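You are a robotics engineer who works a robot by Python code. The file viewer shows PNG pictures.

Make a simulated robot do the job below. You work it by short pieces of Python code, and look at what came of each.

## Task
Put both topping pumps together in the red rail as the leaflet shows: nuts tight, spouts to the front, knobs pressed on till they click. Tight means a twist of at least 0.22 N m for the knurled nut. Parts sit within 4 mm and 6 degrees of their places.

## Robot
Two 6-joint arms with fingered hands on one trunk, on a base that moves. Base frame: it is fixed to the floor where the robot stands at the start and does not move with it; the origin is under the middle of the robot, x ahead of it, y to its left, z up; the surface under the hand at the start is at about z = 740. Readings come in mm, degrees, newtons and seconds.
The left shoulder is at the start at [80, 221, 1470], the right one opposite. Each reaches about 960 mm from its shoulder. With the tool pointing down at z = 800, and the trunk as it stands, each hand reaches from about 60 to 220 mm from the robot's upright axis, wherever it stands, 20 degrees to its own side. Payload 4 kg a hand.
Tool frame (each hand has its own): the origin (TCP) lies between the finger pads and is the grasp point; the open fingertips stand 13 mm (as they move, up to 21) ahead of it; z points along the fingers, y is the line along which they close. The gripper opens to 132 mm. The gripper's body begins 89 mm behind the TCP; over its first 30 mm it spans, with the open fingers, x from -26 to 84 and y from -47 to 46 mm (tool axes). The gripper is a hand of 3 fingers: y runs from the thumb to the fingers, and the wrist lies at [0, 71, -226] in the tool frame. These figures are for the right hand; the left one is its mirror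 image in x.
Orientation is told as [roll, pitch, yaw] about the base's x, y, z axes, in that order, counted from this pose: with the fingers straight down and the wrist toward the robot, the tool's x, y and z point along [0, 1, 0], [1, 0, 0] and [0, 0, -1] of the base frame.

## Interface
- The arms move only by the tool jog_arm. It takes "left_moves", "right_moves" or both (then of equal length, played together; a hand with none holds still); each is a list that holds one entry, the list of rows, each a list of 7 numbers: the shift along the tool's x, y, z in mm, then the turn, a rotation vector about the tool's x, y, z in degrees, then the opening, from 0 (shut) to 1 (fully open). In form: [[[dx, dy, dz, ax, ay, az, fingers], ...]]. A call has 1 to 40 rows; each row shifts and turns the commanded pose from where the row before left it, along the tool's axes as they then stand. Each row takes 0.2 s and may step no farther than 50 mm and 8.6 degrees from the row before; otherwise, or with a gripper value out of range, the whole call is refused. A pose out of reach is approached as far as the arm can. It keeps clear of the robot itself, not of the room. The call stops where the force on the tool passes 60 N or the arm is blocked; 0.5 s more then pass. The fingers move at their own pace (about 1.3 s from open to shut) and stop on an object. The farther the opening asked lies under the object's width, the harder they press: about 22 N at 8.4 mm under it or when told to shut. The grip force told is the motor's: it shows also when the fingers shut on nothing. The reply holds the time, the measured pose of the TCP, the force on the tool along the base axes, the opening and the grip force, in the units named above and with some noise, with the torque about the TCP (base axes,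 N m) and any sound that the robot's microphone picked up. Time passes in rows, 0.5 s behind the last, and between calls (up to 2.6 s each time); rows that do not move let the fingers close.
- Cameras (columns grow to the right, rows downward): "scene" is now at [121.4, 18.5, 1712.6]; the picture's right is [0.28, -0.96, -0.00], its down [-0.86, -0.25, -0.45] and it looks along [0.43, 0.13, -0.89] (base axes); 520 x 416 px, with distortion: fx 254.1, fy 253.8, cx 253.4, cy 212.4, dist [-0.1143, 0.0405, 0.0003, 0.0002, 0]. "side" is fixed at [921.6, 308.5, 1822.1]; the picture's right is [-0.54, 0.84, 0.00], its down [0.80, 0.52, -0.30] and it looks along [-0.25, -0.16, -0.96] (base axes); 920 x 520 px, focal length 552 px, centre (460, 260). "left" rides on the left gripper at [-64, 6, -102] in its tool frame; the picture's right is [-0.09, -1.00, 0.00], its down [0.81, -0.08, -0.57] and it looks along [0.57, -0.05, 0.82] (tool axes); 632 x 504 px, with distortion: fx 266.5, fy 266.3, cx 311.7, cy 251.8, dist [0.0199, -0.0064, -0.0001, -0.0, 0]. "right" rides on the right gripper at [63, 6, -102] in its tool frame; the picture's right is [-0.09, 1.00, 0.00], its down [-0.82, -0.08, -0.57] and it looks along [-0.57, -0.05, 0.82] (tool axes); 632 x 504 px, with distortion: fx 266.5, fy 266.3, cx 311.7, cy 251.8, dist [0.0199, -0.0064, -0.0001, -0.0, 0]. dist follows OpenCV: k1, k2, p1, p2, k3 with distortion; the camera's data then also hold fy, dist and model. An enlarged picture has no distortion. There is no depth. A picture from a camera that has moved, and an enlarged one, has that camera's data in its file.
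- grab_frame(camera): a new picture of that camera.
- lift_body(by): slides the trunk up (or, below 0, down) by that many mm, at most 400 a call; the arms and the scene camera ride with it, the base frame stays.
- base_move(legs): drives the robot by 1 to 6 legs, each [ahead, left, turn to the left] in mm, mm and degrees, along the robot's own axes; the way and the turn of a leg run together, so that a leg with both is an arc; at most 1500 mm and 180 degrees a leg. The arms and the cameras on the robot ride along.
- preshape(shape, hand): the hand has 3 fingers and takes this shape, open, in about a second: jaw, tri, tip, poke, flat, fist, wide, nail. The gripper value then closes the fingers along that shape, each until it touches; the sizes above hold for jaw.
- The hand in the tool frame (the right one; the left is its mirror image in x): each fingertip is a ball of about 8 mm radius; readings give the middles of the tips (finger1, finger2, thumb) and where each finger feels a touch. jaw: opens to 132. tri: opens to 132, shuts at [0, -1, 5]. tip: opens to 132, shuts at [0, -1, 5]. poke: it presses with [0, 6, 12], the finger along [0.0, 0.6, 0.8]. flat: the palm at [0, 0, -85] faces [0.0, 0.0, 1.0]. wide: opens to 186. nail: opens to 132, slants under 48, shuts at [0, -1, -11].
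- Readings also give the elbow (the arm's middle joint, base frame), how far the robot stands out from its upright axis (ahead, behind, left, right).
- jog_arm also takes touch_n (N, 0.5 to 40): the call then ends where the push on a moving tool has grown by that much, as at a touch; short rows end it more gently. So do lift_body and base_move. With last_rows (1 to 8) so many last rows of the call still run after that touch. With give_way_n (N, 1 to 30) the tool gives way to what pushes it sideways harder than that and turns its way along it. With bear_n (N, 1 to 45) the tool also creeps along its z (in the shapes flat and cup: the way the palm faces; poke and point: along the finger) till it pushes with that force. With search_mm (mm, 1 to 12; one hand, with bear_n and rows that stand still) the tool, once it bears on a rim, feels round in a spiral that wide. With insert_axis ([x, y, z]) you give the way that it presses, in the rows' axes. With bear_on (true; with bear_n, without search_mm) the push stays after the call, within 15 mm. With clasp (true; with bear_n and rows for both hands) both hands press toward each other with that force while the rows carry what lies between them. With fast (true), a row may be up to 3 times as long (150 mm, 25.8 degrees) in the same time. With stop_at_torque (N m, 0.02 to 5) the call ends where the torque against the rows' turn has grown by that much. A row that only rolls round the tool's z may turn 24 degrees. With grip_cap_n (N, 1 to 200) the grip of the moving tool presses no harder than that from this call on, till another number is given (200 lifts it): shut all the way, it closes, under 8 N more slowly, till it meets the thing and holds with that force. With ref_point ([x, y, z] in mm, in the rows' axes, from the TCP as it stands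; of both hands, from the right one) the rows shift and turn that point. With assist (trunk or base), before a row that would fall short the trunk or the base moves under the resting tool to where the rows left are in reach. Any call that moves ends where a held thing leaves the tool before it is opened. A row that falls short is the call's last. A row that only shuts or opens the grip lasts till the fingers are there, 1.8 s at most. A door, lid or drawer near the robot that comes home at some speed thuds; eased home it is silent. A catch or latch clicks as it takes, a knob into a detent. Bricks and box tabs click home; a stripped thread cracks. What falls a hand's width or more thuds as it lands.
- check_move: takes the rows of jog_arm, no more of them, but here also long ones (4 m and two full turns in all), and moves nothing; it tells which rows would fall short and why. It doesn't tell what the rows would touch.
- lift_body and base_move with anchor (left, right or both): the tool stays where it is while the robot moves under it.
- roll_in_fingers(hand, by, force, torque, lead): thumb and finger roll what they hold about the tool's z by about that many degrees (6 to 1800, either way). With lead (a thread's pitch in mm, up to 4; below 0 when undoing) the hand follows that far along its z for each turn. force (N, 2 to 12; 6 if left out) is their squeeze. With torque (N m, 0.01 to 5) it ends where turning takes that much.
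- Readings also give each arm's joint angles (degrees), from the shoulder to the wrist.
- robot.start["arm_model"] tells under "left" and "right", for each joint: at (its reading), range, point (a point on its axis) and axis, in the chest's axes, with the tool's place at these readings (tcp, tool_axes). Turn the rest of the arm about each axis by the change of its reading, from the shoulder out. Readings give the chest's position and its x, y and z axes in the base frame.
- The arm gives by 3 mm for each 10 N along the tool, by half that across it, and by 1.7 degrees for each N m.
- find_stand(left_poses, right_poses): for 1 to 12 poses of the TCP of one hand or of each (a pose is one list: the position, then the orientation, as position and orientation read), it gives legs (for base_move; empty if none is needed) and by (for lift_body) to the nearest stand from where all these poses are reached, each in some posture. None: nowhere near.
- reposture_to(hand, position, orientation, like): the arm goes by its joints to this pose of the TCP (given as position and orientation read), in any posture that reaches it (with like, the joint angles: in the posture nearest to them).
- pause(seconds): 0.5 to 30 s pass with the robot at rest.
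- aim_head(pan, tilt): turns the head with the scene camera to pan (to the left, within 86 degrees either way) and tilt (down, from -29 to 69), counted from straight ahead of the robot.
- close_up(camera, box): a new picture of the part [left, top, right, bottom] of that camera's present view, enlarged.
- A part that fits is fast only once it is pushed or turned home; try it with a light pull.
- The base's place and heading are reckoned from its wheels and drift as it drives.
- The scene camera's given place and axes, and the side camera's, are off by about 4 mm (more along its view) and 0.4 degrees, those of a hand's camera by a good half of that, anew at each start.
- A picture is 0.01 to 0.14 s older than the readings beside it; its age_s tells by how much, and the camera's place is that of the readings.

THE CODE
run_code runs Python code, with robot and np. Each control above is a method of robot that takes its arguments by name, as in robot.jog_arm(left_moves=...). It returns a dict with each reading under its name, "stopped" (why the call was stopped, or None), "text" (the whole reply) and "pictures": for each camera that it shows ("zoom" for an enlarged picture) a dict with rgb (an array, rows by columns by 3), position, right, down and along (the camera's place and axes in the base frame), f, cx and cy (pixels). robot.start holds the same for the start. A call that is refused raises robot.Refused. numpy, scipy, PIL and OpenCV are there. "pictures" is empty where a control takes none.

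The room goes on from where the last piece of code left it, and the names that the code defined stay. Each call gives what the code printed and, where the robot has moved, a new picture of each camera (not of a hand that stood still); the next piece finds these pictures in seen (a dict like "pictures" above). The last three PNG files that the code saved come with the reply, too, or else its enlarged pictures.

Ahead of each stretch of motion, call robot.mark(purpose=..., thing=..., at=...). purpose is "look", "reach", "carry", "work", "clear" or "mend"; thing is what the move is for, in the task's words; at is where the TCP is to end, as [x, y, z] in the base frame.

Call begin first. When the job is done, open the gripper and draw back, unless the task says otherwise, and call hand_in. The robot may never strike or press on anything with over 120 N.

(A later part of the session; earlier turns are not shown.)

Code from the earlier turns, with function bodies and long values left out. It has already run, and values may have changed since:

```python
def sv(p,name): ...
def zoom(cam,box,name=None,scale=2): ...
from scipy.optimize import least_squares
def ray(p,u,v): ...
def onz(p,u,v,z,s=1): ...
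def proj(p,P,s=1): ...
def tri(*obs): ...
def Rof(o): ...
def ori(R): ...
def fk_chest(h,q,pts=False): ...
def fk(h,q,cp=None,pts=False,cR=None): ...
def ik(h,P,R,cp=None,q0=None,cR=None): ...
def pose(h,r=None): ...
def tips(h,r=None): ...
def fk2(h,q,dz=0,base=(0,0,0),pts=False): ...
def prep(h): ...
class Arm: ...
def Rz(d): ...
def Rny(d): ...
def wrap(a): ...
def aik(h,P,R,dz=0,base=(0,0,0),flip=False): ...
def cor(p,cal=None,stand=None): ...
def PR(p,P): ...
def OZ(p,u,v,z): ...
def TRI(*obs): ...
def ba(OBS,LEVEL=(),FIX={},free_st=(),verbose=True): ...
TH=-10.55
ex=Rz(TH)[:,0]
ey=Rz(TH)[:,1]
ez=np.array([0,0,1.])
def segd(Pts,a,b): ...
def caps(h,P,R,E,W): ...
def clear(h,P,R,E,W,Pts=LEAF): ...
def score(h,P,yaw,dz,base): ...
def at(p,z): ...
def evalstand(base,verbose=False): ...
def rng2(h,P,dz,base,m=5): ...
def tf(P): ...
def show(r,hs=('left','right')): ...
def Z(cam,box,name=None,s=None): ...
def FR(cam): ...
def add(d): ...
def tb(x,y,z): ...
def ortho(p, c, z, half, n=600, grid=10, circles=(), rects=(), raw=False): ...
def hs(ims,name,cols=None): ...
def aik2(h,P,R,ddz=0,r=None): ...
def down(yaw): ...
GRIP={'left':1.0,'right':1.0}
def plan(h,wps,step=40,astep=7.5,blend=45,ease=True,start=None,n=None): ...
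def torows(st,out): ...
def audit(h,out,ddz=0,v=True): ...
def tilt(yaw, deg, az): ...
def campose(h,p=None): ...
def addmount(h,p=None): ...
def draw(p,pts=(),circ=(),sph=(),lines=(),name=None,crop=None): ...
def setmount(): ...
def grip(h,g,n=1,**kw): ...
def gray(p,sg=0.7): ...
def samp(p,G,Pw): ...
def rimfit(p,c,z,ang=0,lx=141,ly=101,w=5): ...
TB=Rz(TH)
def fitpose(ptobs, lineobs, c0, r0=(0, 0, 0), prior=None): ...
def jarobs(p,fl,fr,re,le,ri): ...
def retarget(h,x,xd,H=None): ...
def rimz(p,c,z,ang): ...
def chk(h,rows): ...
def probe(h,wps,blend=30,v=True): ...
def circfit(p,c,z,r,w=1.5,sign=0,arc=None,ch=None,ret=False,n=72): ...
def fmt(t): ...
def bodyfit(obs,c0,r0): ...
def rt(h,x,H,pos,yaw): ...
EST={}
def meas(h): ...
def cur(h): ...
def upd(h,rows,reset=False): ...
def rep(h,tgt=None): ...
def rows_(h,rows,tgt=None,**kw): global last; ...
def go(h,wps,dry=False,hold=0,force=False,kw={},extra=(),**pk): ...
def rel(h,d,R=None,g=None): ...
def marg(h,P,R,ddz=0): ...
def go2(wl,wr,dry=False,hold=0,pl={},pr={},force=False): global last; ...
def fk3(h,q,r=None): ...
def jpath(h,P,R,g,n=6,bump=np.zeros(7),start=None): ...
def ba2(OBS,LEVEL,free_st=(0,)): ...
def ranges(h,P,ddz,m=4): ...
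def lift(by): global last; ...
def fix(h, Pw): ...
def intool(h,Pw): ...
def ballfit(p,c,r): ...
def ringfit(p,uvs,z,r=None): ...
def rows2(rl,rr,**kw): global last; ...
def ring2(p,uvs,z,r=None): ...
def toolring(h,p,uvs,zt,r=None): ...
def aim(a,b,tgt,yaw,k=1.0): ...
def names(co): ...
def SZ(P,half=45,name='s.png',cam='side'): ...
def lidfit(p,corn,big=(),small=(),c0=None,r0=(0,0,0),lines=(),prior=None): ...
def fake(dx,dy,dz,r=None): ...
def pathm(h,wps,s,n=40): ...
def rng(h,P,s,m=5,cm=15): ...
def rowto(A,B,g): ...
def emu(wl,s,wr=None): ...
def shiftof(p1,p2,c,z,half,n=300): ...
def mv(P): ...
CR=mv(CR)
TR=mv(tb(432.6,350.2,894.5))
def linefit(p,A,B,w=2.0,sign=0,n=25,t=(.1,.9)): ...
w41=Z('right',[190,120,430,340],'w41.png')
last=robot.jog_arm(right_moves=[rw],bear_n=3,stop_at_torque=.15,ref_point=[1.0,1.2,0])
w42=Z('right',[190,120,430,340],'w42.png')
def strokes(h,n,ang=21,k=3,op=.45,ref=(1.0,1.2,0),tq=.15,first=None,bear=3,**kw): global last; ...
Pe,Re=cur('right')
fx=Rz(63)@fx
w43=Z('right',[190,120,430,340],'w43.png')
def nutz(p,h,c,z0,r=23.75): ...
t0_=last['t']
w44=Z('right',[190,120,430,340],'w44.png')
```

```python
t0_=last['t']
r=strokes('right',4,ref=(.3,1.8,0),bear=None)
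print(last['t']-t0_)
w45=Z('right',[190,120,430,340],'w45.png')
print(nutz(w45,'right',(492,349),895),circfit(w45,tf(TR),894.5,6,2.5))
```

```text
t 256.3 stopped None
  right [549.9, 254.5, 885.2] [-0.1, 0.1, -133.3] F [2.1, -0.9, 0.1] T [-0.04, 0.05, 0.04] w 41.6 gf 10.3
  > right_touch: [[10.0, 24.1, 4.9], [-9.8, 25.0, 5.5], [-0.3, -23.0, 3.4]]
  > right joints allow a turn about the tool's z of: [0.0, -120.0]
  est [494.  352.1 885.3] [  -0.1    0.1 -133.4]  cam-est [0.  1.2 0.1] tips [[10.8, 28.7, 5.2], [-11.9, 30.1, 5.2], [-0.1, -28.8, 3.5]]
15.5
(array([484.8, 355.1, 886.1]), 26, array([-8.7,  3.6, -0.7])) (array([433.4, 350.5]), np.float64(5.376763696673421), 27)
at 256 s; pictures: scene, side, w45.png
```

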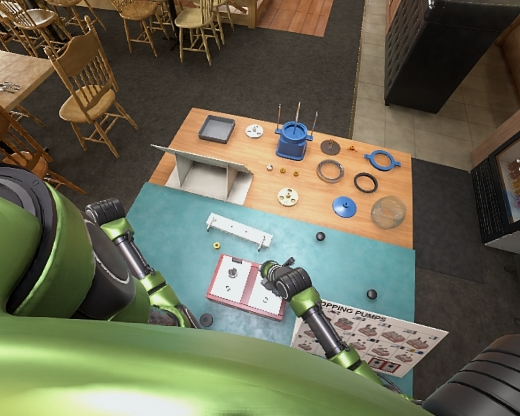

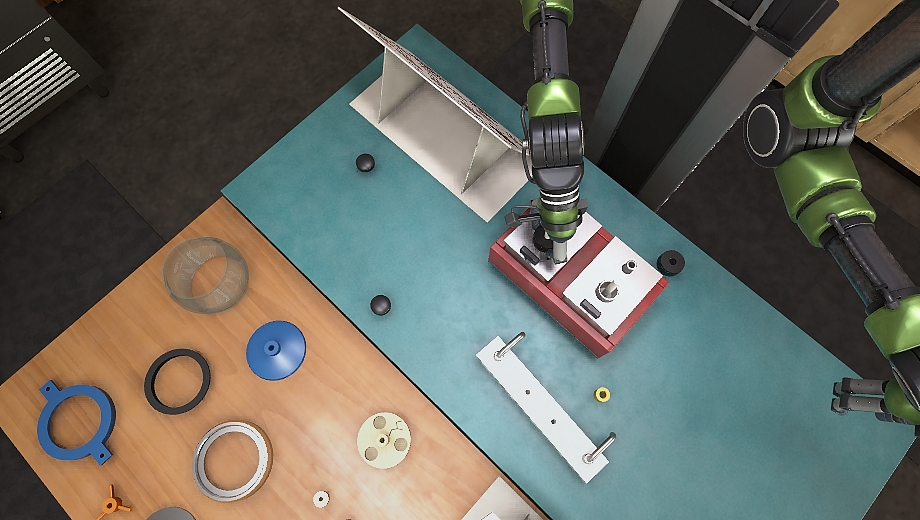

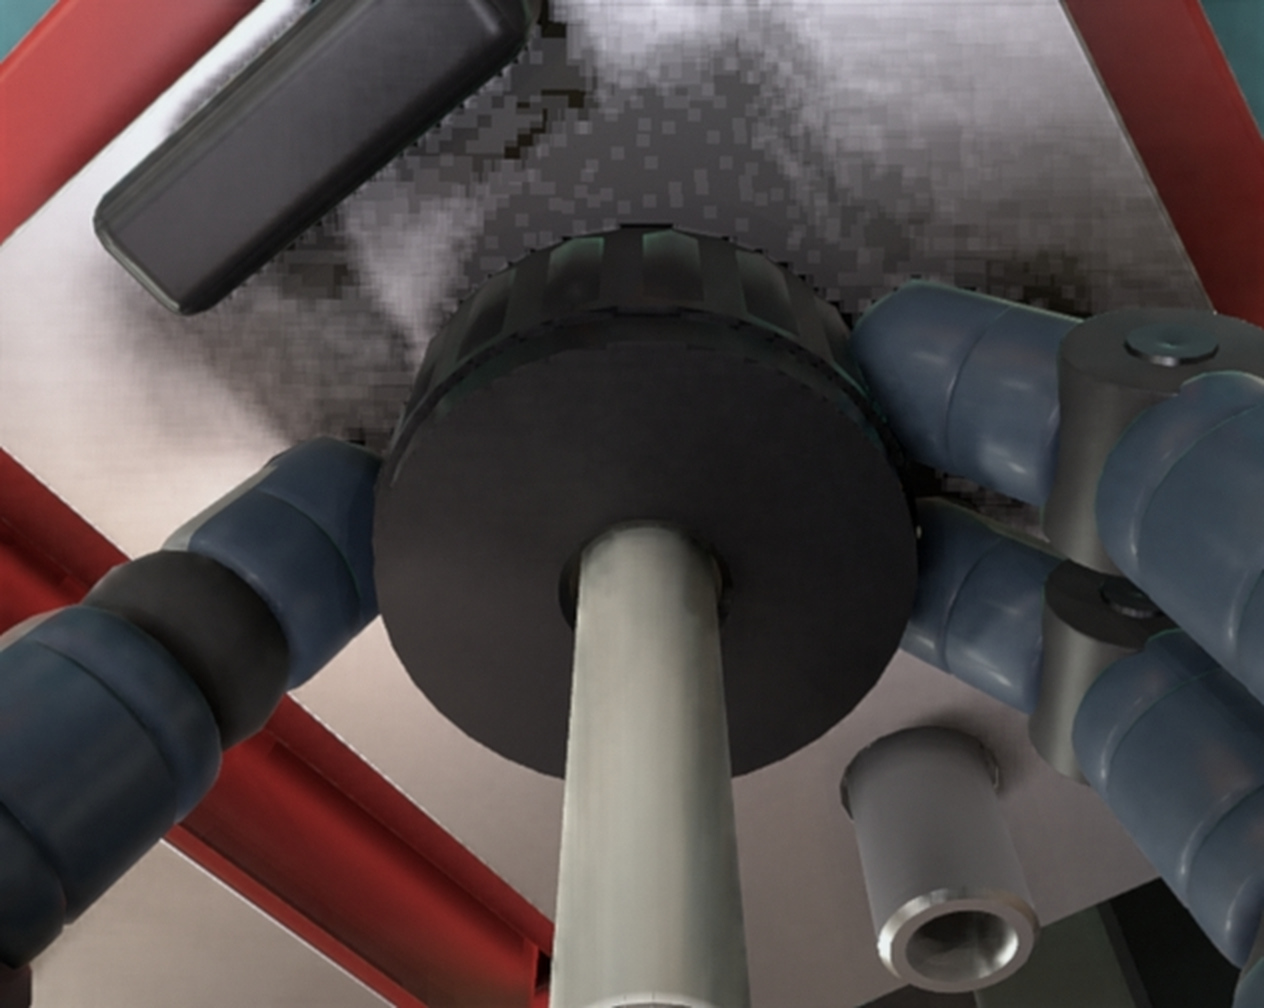

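```python
print(nutz(w45,'right',(493.5,350.5),895.5))
top=[(374,545),(917,545),(420,425),(870,420),(450,715),(845,715),(555,773),(740,775)]
for z_ in (-9,-10,-11): print(toolring('right',w45,top,z_))
print(ringfit(w45,[(905,942),(1019,942),(961,910),(962,976)],894.5),tf(campose('right',w45)[0]))
```

```text
(array([492.5, 352.1, 895.8]), 51, array([ -0.7,   1.9, -10.4]))
(array([-0.8,  2. , -9. ]), np.float64(24.35))
(array([ -0.1,   2. , -10. ]), np.float64(24.08))
(array([  0.5,   2.1, -11. ]), np.float64(23.81))
[432.4 354.1   6. ] [494.1 353.4 885.4]
at 256 s; pictures: none, as the robot has not moved
```

```python
t0_=last['t']
r=strokes('right',4,ref=(0,1.8,0),bear=None,first=(0,0,-2))
print(last['t']-t0_)
w46=Z('right',[190,120,430,340],'w46.png')
Pe,Re=campose('right',w46)
print(nutz(w46,'right',tf(Pe+Re@[0,2,0]),894.5),circfit(w46,tf(Pe+Re@[0,2,0])-[60.5,-2,0],894.5,6,2))
```

```text
t 272.1 stopped None
  right [550.0, 253.1, 888.7] [0.3, 0.1, -133.6] F [-1.3, -0.7, -0.1] T [-0.03, 0.03, 0.05] w 43.2 gf 9.9
  > right_touch: [[10.5, 24.4, 4.4], [-10.7, 24.1, 5.4], [0.8, -23.3, 3.9]]
  > right joints allow a turn about the tool's z of: [0.0, -120.0]
  est [493.2 349.9 888.4] [   0.2    0.  -133.6]  cam-est [-1.2  0.4 -0.3] tips [[12.2, 30.5, 5.2], [-11.7, 29.7, 4.4], [0.0, -29.9, 3.7]]
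15.800000000000011
(array([492.1, 348.2, 895.1]), 45, array([ 1.2,  1.6, -7. ])) (array([431.4, 350.8]), np.float64(6.512762162527883), 25)
at 272 s; pictures: scene, side, w46.png
```

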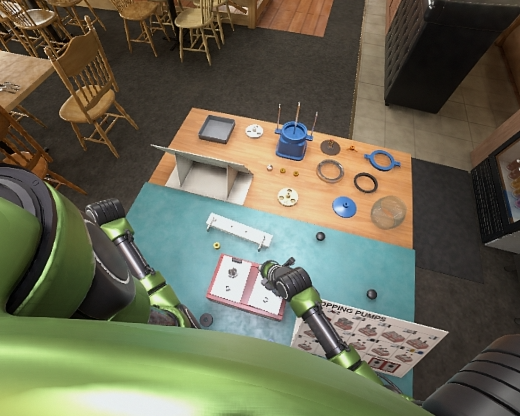

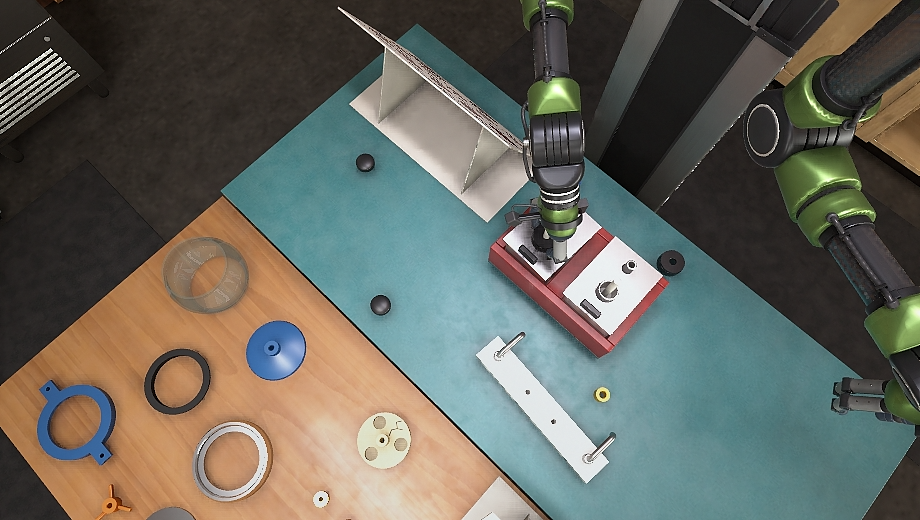

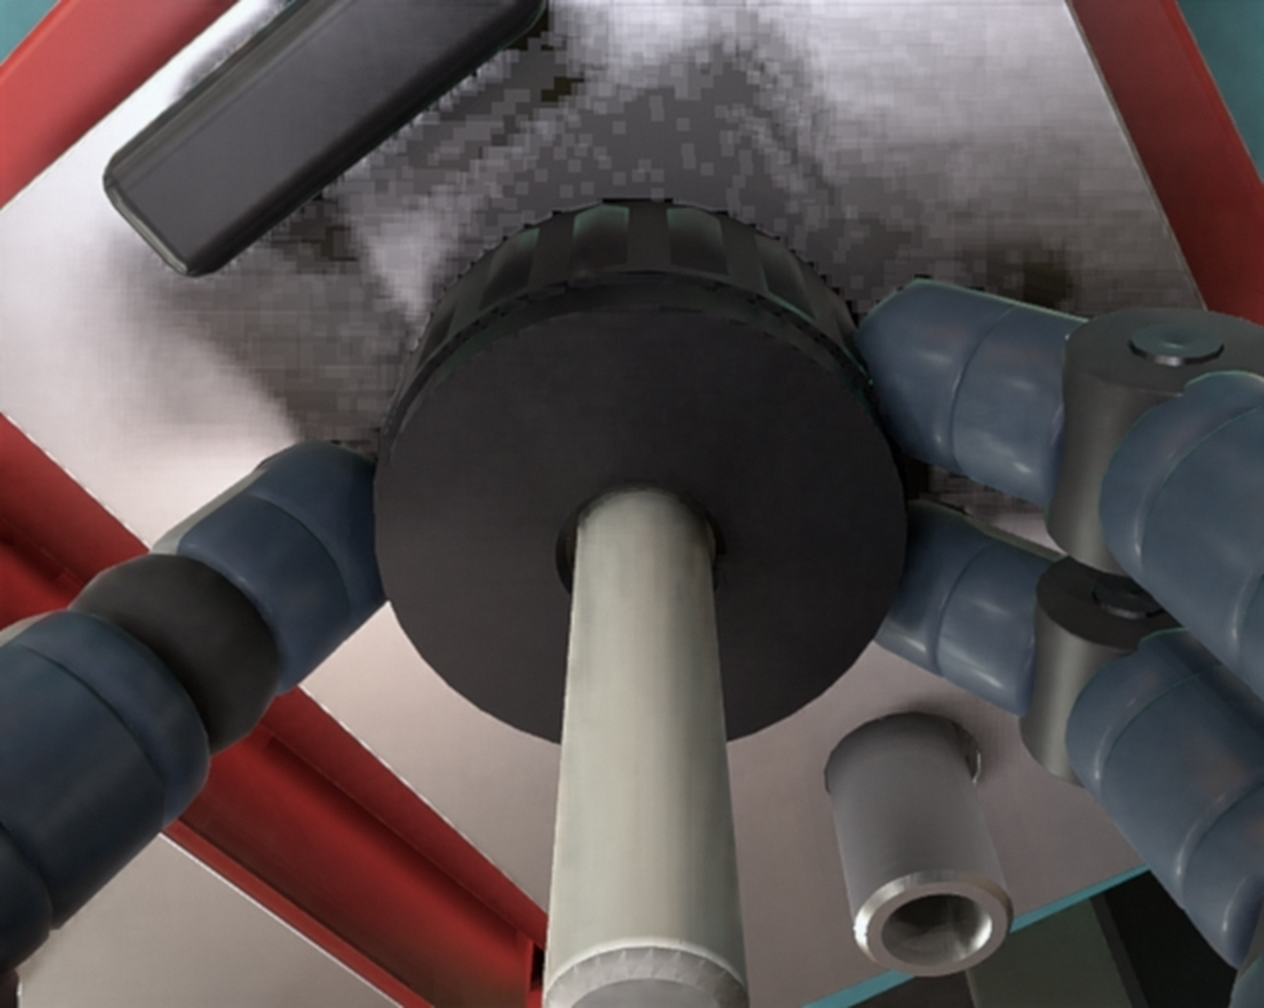

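```python
t0_=last['t']
r=strokes('right',4,ref=(.5,1.6,0),bear=None,first=(0,0,.8))
print(last['t']-t0_)
w47=Z('right',[190,120,430,340],'w47.png')
Pe,Re=campose('right',w47)
print(nutz(w47,'right',tf(Pe+Re@[0.5,1.6,0]),893.5))
```

```text
t 287.8 stopped stopped in row 33 (right hand): the torque grew by the amount asked; the commanded pose is now the measured one
  right [548.2, 255.3, 888.3] [-0.2, -0.7, -128.0] F [-0.7, 0.3, 2.1] T [-0.01, 0.01, -0.1] w 43.7 gf 10.2
  > right_touch: [[9.4, 24.7, 5.0], [-9.4, 24.2, 4.6], [1.3, -21.8, 3.1]]
  > right joints allow a turn about the tool's z of: [10.0, -110.0]
  > stopped in row 33 (right hand): the torque grew by the amount asked; the commanded pose is now the measured one
  est [492.  351.2 887.8] [  -0.2   -0.7 -128. ]  cam-est [-0.2 -0.1 -0.5] tips [[12.2, 30.8, 4.5], [-11.7, 29.7, 4.4], [0.1, -29.1, 4.2]]
15.699999999999989
(array([492.2, 348.8, 894. ]), 43, array([ 1.4,  2. , -6.7]))
at 288 s; pictures: scene, right, side, w47.png
```

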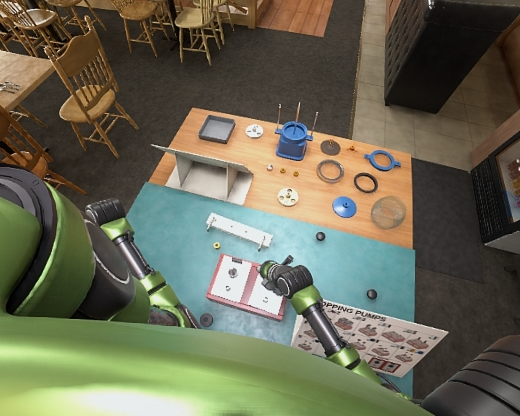

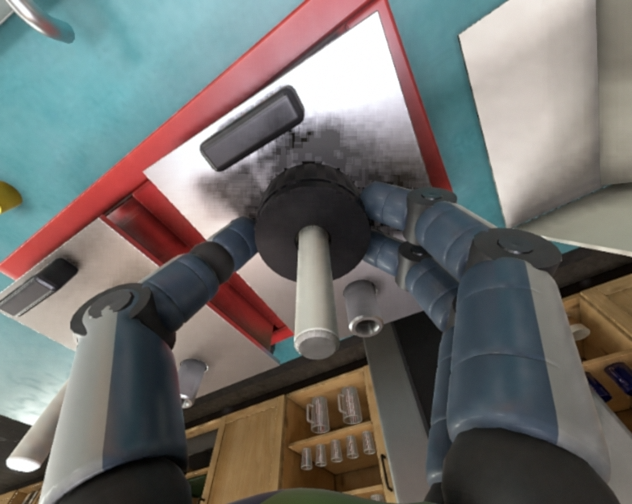

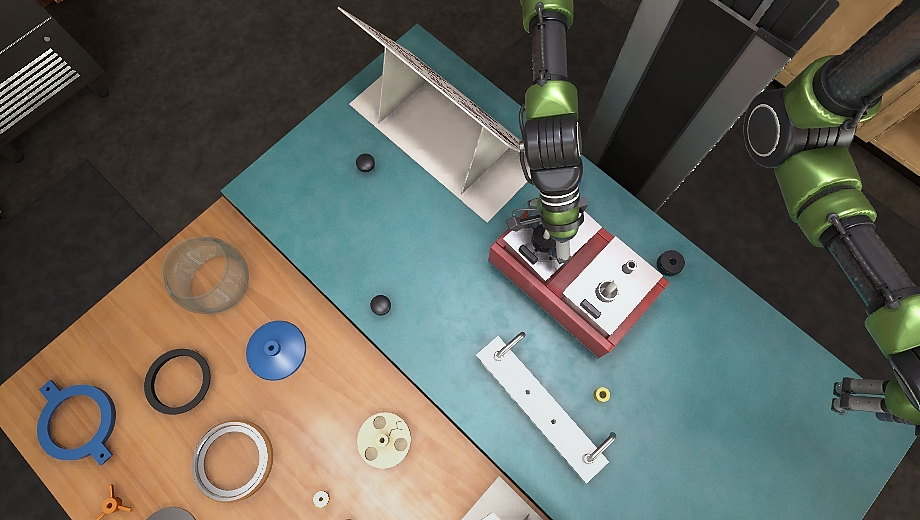

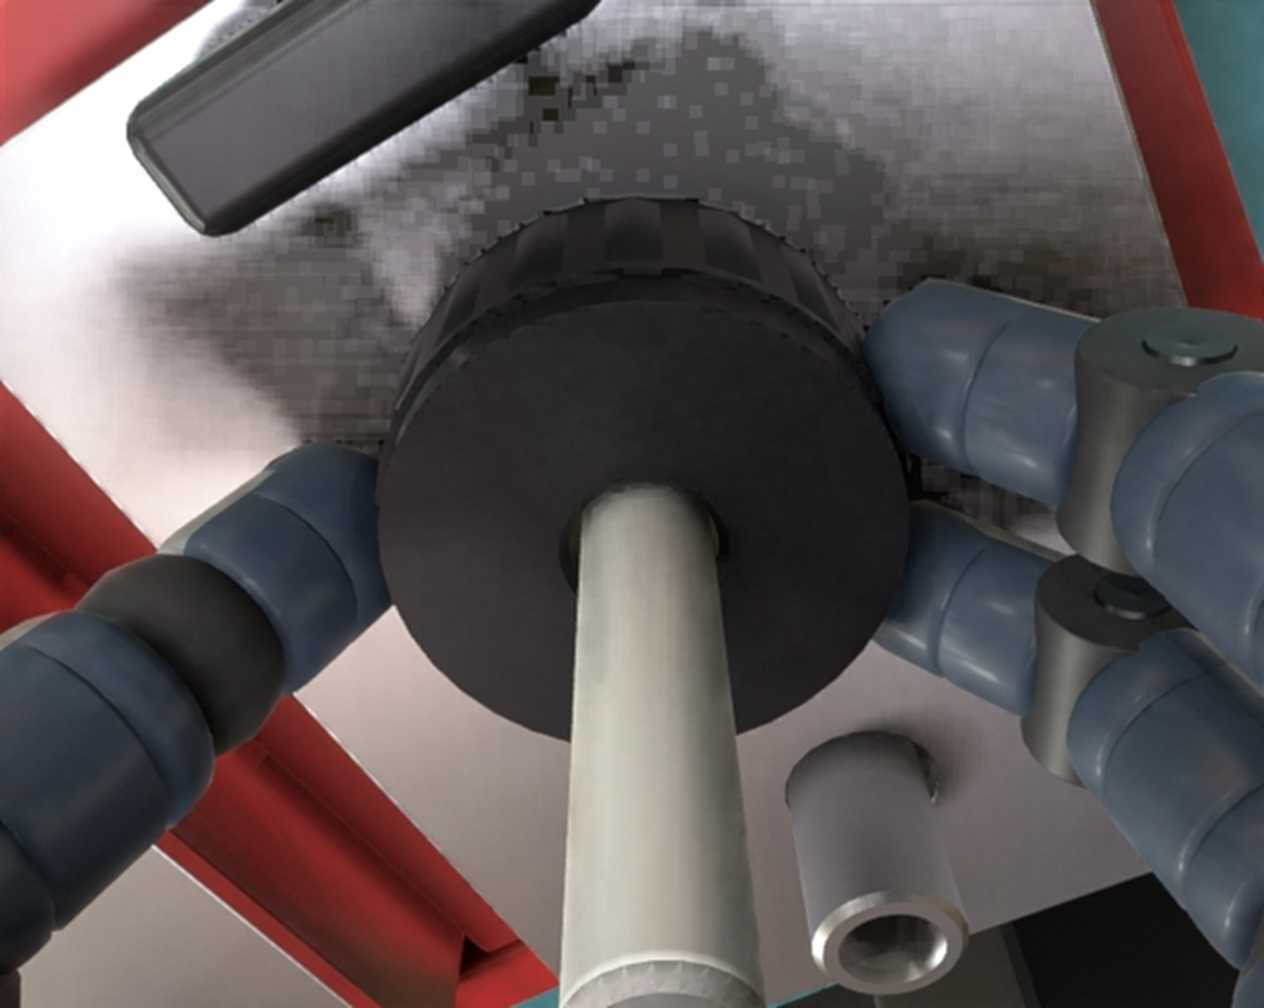

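```python
op=.45
rw=[[0,0,0,0,0,0,op],[0,0,0,0,0,-22,op],[0,0,0,0,0,-22,op],[0,0,0,0,0,0,0],[0,0,0,0,0,0,0]]
last=robot.jog_arm(right_moves=[rw],ref_point=[1.2,1.8,0],grip_cap_n=16); EST['right']=meas('right'); rep('right',None)
w48=Z('right',[190,120,430,340],'w48.png')
y0_=last['right_orientation'][2]
last=robot.jog_arm(right_moves=[[[0,0,0,0,0,2.5,0]]*16],ref_point=[1.0,1.6,0],stop_at_torque=.3); EST['right']=meas('right'); rep('right',None)
print('turned',y0_-last['right_orientation'][2])
w49=Z('right',[190,120,430,340],'w49.png')
```

```text
t 291.1 stopped None
  right [548.1, 253.0, 886.1] [-0.5, -0.5, -84.1] F [0.3, -0.4, -0.5] T [-0.02, 0.01, -0.03] w 43.7 gf 16.1
  > right_touch: [[9.2, 23.4, 5.5], [-10.1, 24.9, 5.4], [-0.8, -22.8, 2.8]]
  > right joints allow a turn about the tool's z of: [50.0, -70.0]
  est [491.8 349.8 886.5] [ -0.6  -0.5 -84.1]  cam-est [-0.7  0.8  0.4] tips [[12.7, 29.2, 4.5], [-12.3, 29.5, 5.4], [0.1, -29.1, 4.2]]
t 292.3 stopped stopped in row 4 (right hand): the torque grew by the amount asked; the commanded pose is now the measured one
  right [548.3, 253.0, 886.0] [-0.7, -0.8, -88.0] F [-0.3, -0.2, 1.3] T [-0.08, -0.01, 0.12] w 43.0 gf 16.1
  > right_touch: [[8.6, 23.6, 5.3], [-8.3, 24.1, 4.7], [-1.0, -23.5, 2.6]]
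  > right joints allow a turn about the tool's z of: [50.0, -70.0]
  > stopped in row 4 (right hand): the torque grew by the amount asked; the commanded pose is now the measured one
  est [491.9 350.  886.4] [ -0.7  -0.8 -88. ]  cam-est [-0.8  0.8  0.4] tips [[11.9, 27.5, 4.7], [-12.3, 29.5, 5.4], [0.1, -29.1, 4.2]]
turned 3.9000000000000057
at 292 s; pictures: scene, right, side, w48.png, w49.png
```

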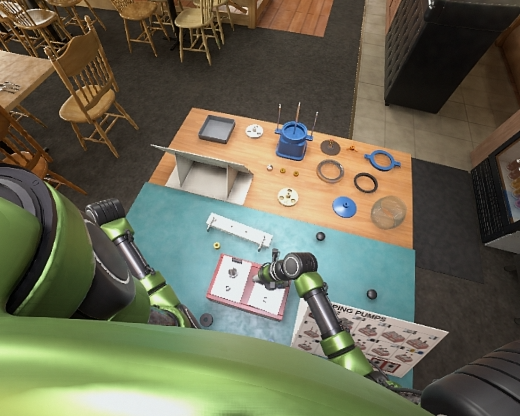

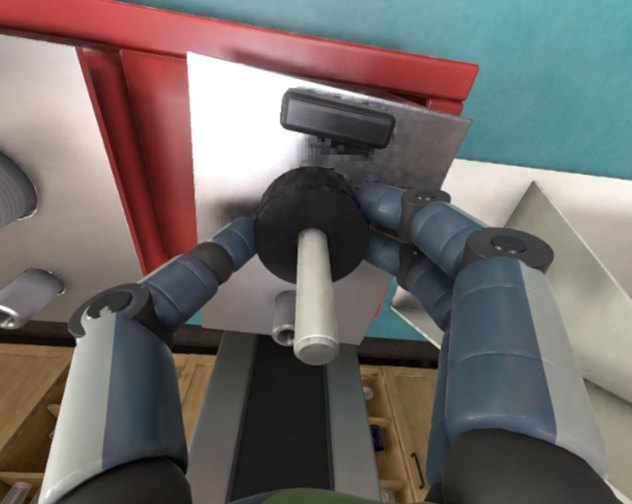

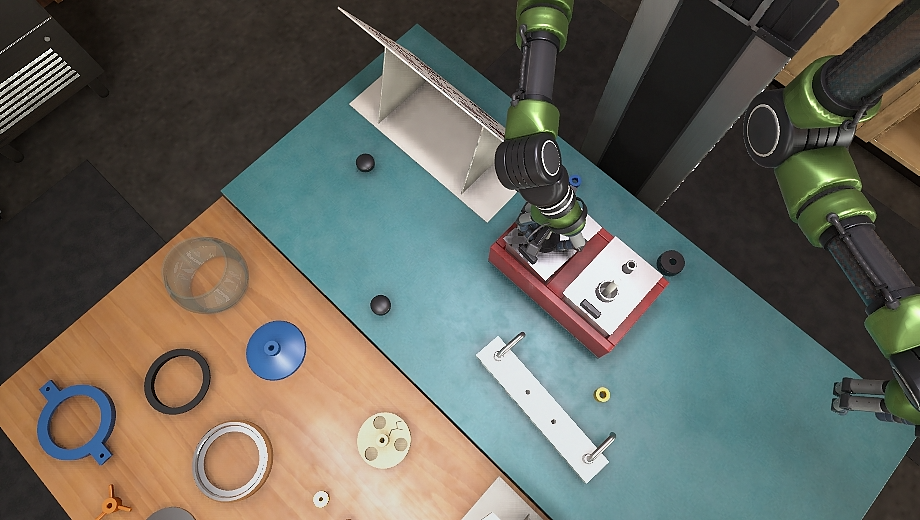

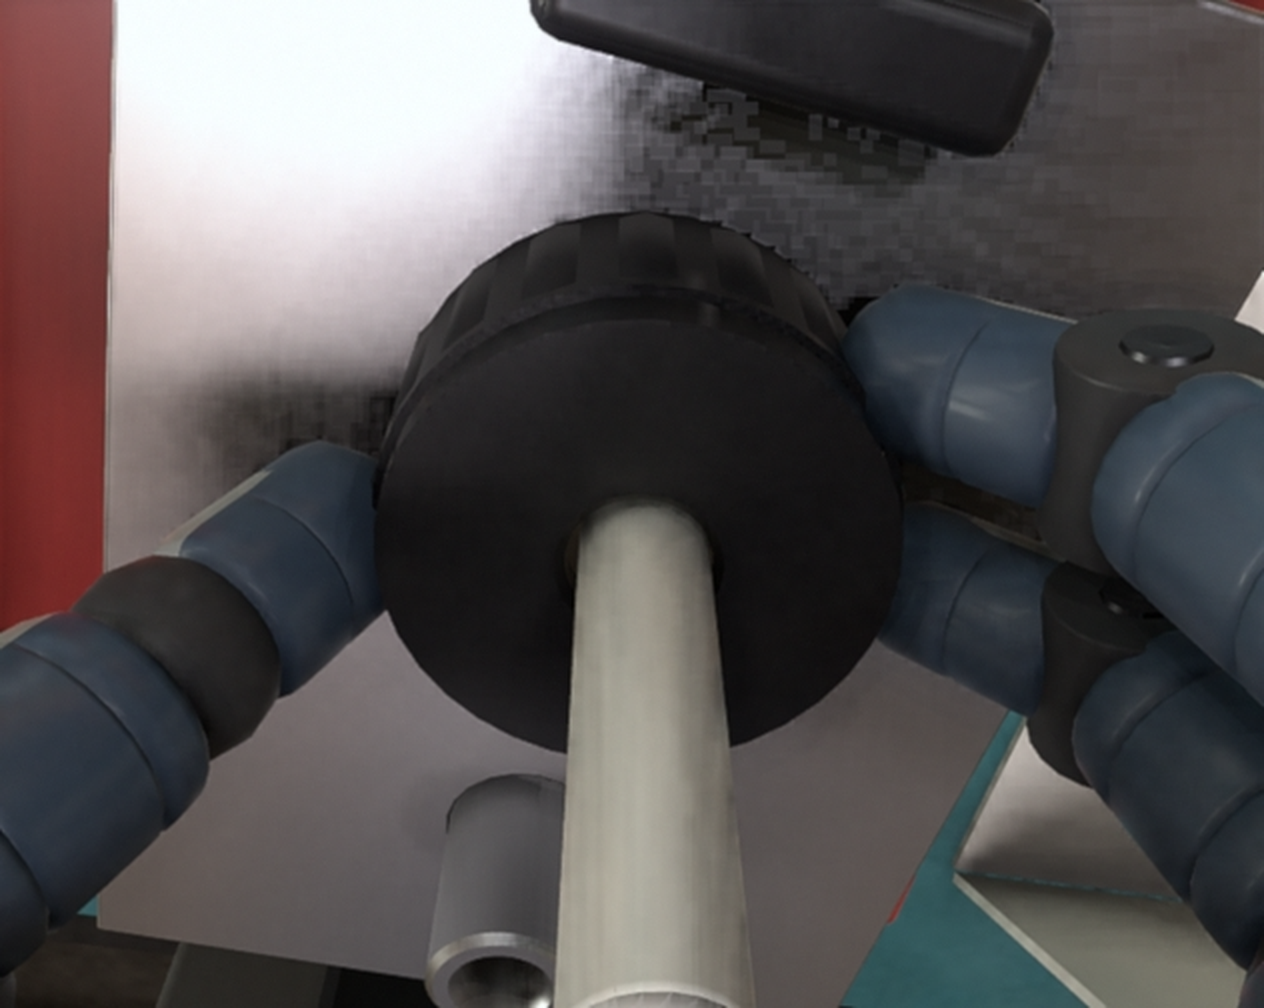

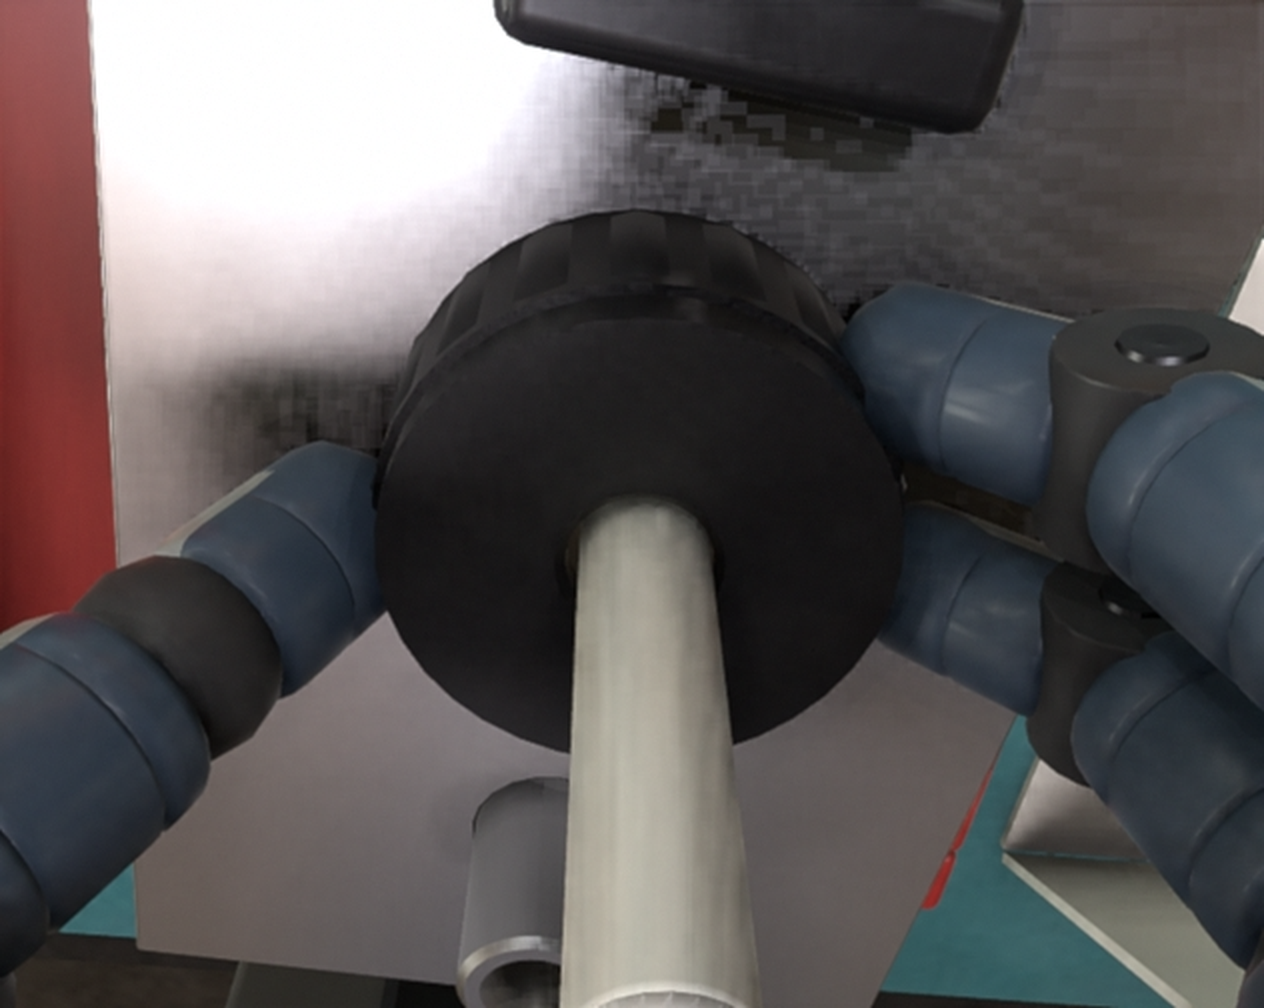

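```python
y0_=last['right_orientation'][2]
last=robot.jog_arm(right_moves=[[[0,0,0,0,0,1.1,0]]*2+[[0,0,0,0,0,0,0]]*2],ref_point=[1.0,1.6,0]); EST['right']=meas('right'); rep('right',None)
print('turned',y0_-last['right_orientation'][2]); print([l_ for l_ in last['text'].split('\n') if 'mean' in l_ or 'sound' in l_ or 'hear' in l_])
```

```text
t 293.1 stopped None
  right [548.3, 252.8, 886.1] [-0.8, -0.8, -89.8] F [0.4, -1.1, 0.6] T [-0.07, 0.0, 0.3] w 43.2 gf 15.6
  > right_touch: [[8.7, 24.0, 4.8], [-8.6, 25.0, 4.5], [0.7, -22.7, 3.7]]
  > right joints allow a turn about the tool's z of: [40.0, -70.0]
  est [491.9 349.7 886.3] [ -0.8  -0.8 -89.8]  cam-est [-0.9  0.8  0.2] tips [[11.9, 27.5, 4.7], [-12.3, 29.5, 5.4], [0.1, -29.1, 4.2]]
turned 1.7999999999999972
['left_mean force: [-0.02, 0.21, -0.18]', 'right_mean force: [0.72, -0.5, 1.32]']
at 293 s; pictures: scene, side
```

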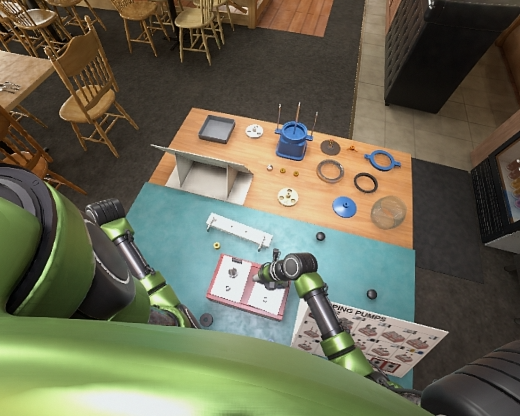

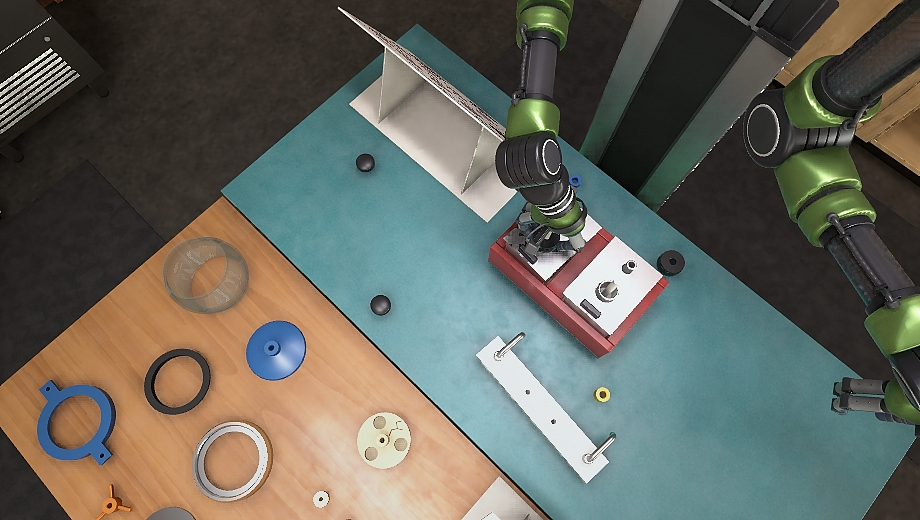

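```python
NL=mv(tb(313.1,553.0,765)); print(tf(NL))
RL_=down(TH-60); HL=at(NL,800)
Pa,Ra=cur('right')
wr=[(at(Pa,980),Ra,.5),(tb(600,250,960),down(TH-100),.5),(tb(670,120,900),down(TH-115),.5)]
wl=[(tb(440,680,950),down(TH-70),.4),(tb(335,572,915),RL_,.5),(at(HL,850),RL_,.55),(HL,RL_,.55)]
st,out=plan('left',wl,start=cur('left'),blend=35)
for P_,R_,g_ in out: print(tf(P_),aik2('left',P_,R_)[0].round())
print(go2(wl,wr,dry=True,pl=dict(blend=35),pr=dict(blend=22)))
```

```text
[313.8 552.7 765. ]
[ 432.2  841.1 1010. ] [  50.  -14.    0.  120.  -35.  -86. -120.]
[433.8 807.2 997.4] [  45.  -19.    0.  121.  -37.  -86. -115.]
[435.5 773.3 984.8] [  39.  -22.    0.  122.  -38.  -87. -109.]
[437.1 739.4 972.1] [  32.  -26.    0.  122.  -39.  -88. -102.]
[438.4 705.4 959.5] [ 24. -28.   0. 121. -40. -90. -94.]
[429.2 672.7 947.8] [ 16. -31.   0. 121. -40. -93. -86.]
[406.8 645.8 938.9] [  8. -35.   0. 121. -39. -97. -76.]
[382.2 620.5 930.7] [  -1.  -38.    0.  121.  -36. -101.  -65.]
[357.6 595.2 922.5] [ -13.  -41.    0.  121.  -30. -106.  -51.]
[335.5 572.9 905.3] [ -27.  -42.    0.  118.  -22. -110.  -34.]
[321.9 560.1 874.6] [ -37.  -41.    0.  112.  -15. -109.  -23.]
[314.6 553.5 839.8] [ -43.  -38.    0.  105.  -11. -105.  -16.]
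[313.8 552.7 812.7] [ -44.  -36.    0.   99.  -11. -101.  -15.]
[313.8 552.7 800. ] [ -44.  -35.    0.   96.  -11. -100.  -14.]
left 14 rows; joint margin 4.9 at 9; leaflet clearance 226 at 13; max dq 17; q end [ -44.  -35.    0.   96.  -11. -100.  -14.]
right 14 rows; joint margin 31.7 at 3; leaflet clearance 74 at 4; max dq 6; q end [  9.  -2.   0.  89.  39. -78. 100.]
left hand would fall short: row 5, 6, 7, 8, 9, 10, 11, 12, 13, 14 (row 5: the arm would meet the robot's body; short by 33.0 mm and 1.0 degrees; another posture of the arm reaches the last pose; with assist the robot looks for a place from which the rows are in reach)
left fingertips at the last pose, as now bent (base frame): [[407.0, 457.0, 794.0], [429.0, 466.0, 794.0], [399.0, 515.0, 794.0]]
right fingertips at the last pose, as now bent (base frame): [[672.0, -36.0, 895.0], [652.0, -23.0, 895.0], [696.0, 17.0, 898.0]]
False
at 293 s; pictures: scene, side
```

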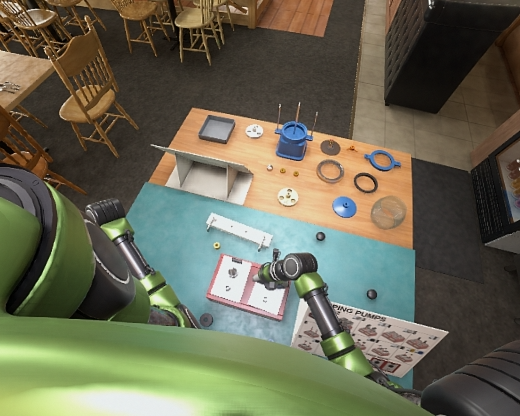

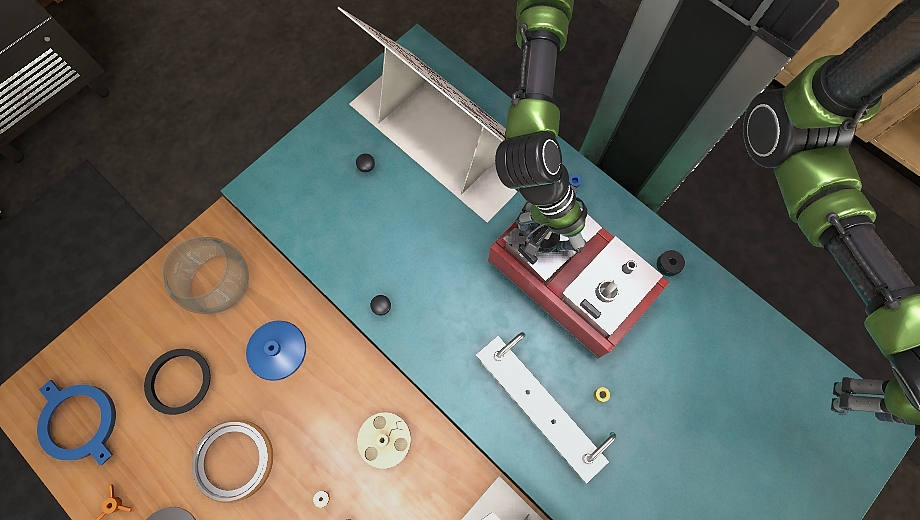

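```python
wl=[(tb(500,690,955),down(TH-85),.4),(tb(410,595,930),down(TH-80),.45),(tb(330,562,895),down(TH-68),.5),(at(HL,845),RL_,.55),(HL,RL_,.55)]
st,out=plan('left',wl,start=cur('left'),blend=35)
for P_,R_,g_ in out: print(tf(P_),aik2('left',P_,R_)[0].round())
if go2(wl,wr,dry=True,pl=dict(blend=35),pr=dict(blend=22)):
    robot.mark(purpose='clear',thing='knurled nut',at=[float(v) for v in at(Pa,980)])
    grip('right',.47)
    robot.mark(purpose='reach',thing='second knurled nut',at=[float(v) for v in at(HL,758)])
    go2(wl,wr,pl=dict(blend=35),pr=dict(blend=22))
    v1=Z('left',[210,100,410,290],'v1.png')
    s47=SZ(at(CR,890),45,'s47.png')
```

```text
[ 438.5  841.9 1010.5] [  50.  -14.    0.  120.  -35.  -86. -121.]
[451.7 809.3 998.6] [  43.  -17.    0.  120.  -36.  -85. -117.]
[464.9 776.7 986.7] [  37.  -20.    0.  120.  -37.  -85. -113.]
[478.1 744.2 974.8] [  29.  -21.    0.  119.  -38.  -85. -109.]
[490.5 711.4 962.9] [  21.  -23.    0.  118.  -39.  -86. -104.]
[485.5 677.2 951.8] [ 13. -25.   0. 118. -40. -88. -97.]
[461.9 649.7 944.4] [  6. -29.   0. 119. -40. -91. -89.]
[436.8 623.3 937.4] [ -2. -33.   0. 120. -39. -94. -80.]
[410.  599.2 928.9] [-11. -36.   0. 120. -37. -99. -70.]
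[379.4 582.4 916.6] [ -20.  -39.    0.  119.  -33. -104.  -56.]
[348.  569.4 901.9] [ -31.  -41.    0.  117.  -25. -108.  -40.]
[324.3 558.7 876.1] [ -40.  -41.    0.  112.  -16. -109.  -25.]
[315.1 553.4 840.7] [ -43.  -38.    0.  105.  -11. -105.  -16.]
[313.8 552.7 813. ] [ -44.  -36.    0.   99.  -11. -102.  -15.]
[313.8 552.7 800. ] [ -44.  -35.    0.   96.  -11. -100.  -14.]
left 15 rows; joint margin 6.5 at 11; leaflet clearance 226 at 14; max dq 16; q end [ -44.  -35.    0.   96.  -11. -100.  -14.]
right 15 rows; joint margin 31.7 at 4; leaflet clearance 74 at 5; max dq 5; q end [  9.  -2.   0.  89.  39. -78. 100.]
t 294.3 stopped None
  right [548.3, 253.5, 886.4] [-0.9, -0.9, -90.4] F [0.2, 0.2, 0.7] T [0.0, 0.02, 0.02] w 61.6 gf 0.0
  > right joints allow a turn about the tool's z of: [40.0, -70.0]
  est [491.9 349.5 886.2] [ -0.8  -0.9 -90. ]  cam-est [-0.7 -0.8 -0.4] tips [[11.7, 39.1, 4.6], [-12.0, 37.6, 4.7], [-0.2, -40.1, 3.9]]
left 15 rows; joint margin 6.4 at 11; leaflet clearance 226 at 14; max dq 16; q end [ -44.  -35.    0.   96.  -11. -100.  -14.]
right 15 rows; joint margin 31.6 at 4; leaflet clearance 74 at 5; max dq 5; q end [  9.  -2.   0.  89.  39. -78. 100.]
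t 298.2 stopped None
  left [409.5, 488.4, 800.2] [0.0, -0.1, -70.5] F [0.3, -0.2, 0.4] T [-0.05, 0.0, -0.03] w 71.3 gf 0.2
  > left joints allow a turn about the tool's z of: [70.0, -80.0]
  > right joints allow a turn about the tool's z of: [60.0, -60.0]
  est [313.  554.1 799.8] [  0.   -0.  -70.5] err [-0.8  1.4 -0.2] cam-est [-0.8  0.1 -0.6] tips [[-12.3, 44.2, 5.3], [11.7, 44.3, 5.6], [0.7, -45.8, 3.4]]
t 298.2 stopped None
  right [678.0, -6.8, 900.8] [0.0, 0.5, -125.9] F [-0.3, -0.8, -0.3] T [0.0, 0.0, 0.01] w 65.5 gf 0.0
  > left joints allow a turn about the tool's z of: [70.0, -80.0]
  > right joints allow a turn about the tool's z of: [60.0, -60.0]
  est [668.4 118.8 900.4] [   0.     0.3 -125.8] err [-1.6 -1.2  0.4] cam-est [-0.8  0.3 -0. ] tips [[12.0, 40.9, 5.5], [-11.3, 40.1, 5.3], [-0.1, -41.7, 3.1]]
at 298 s; pictures: scene, right, left, side, v1.png, s47.png
```

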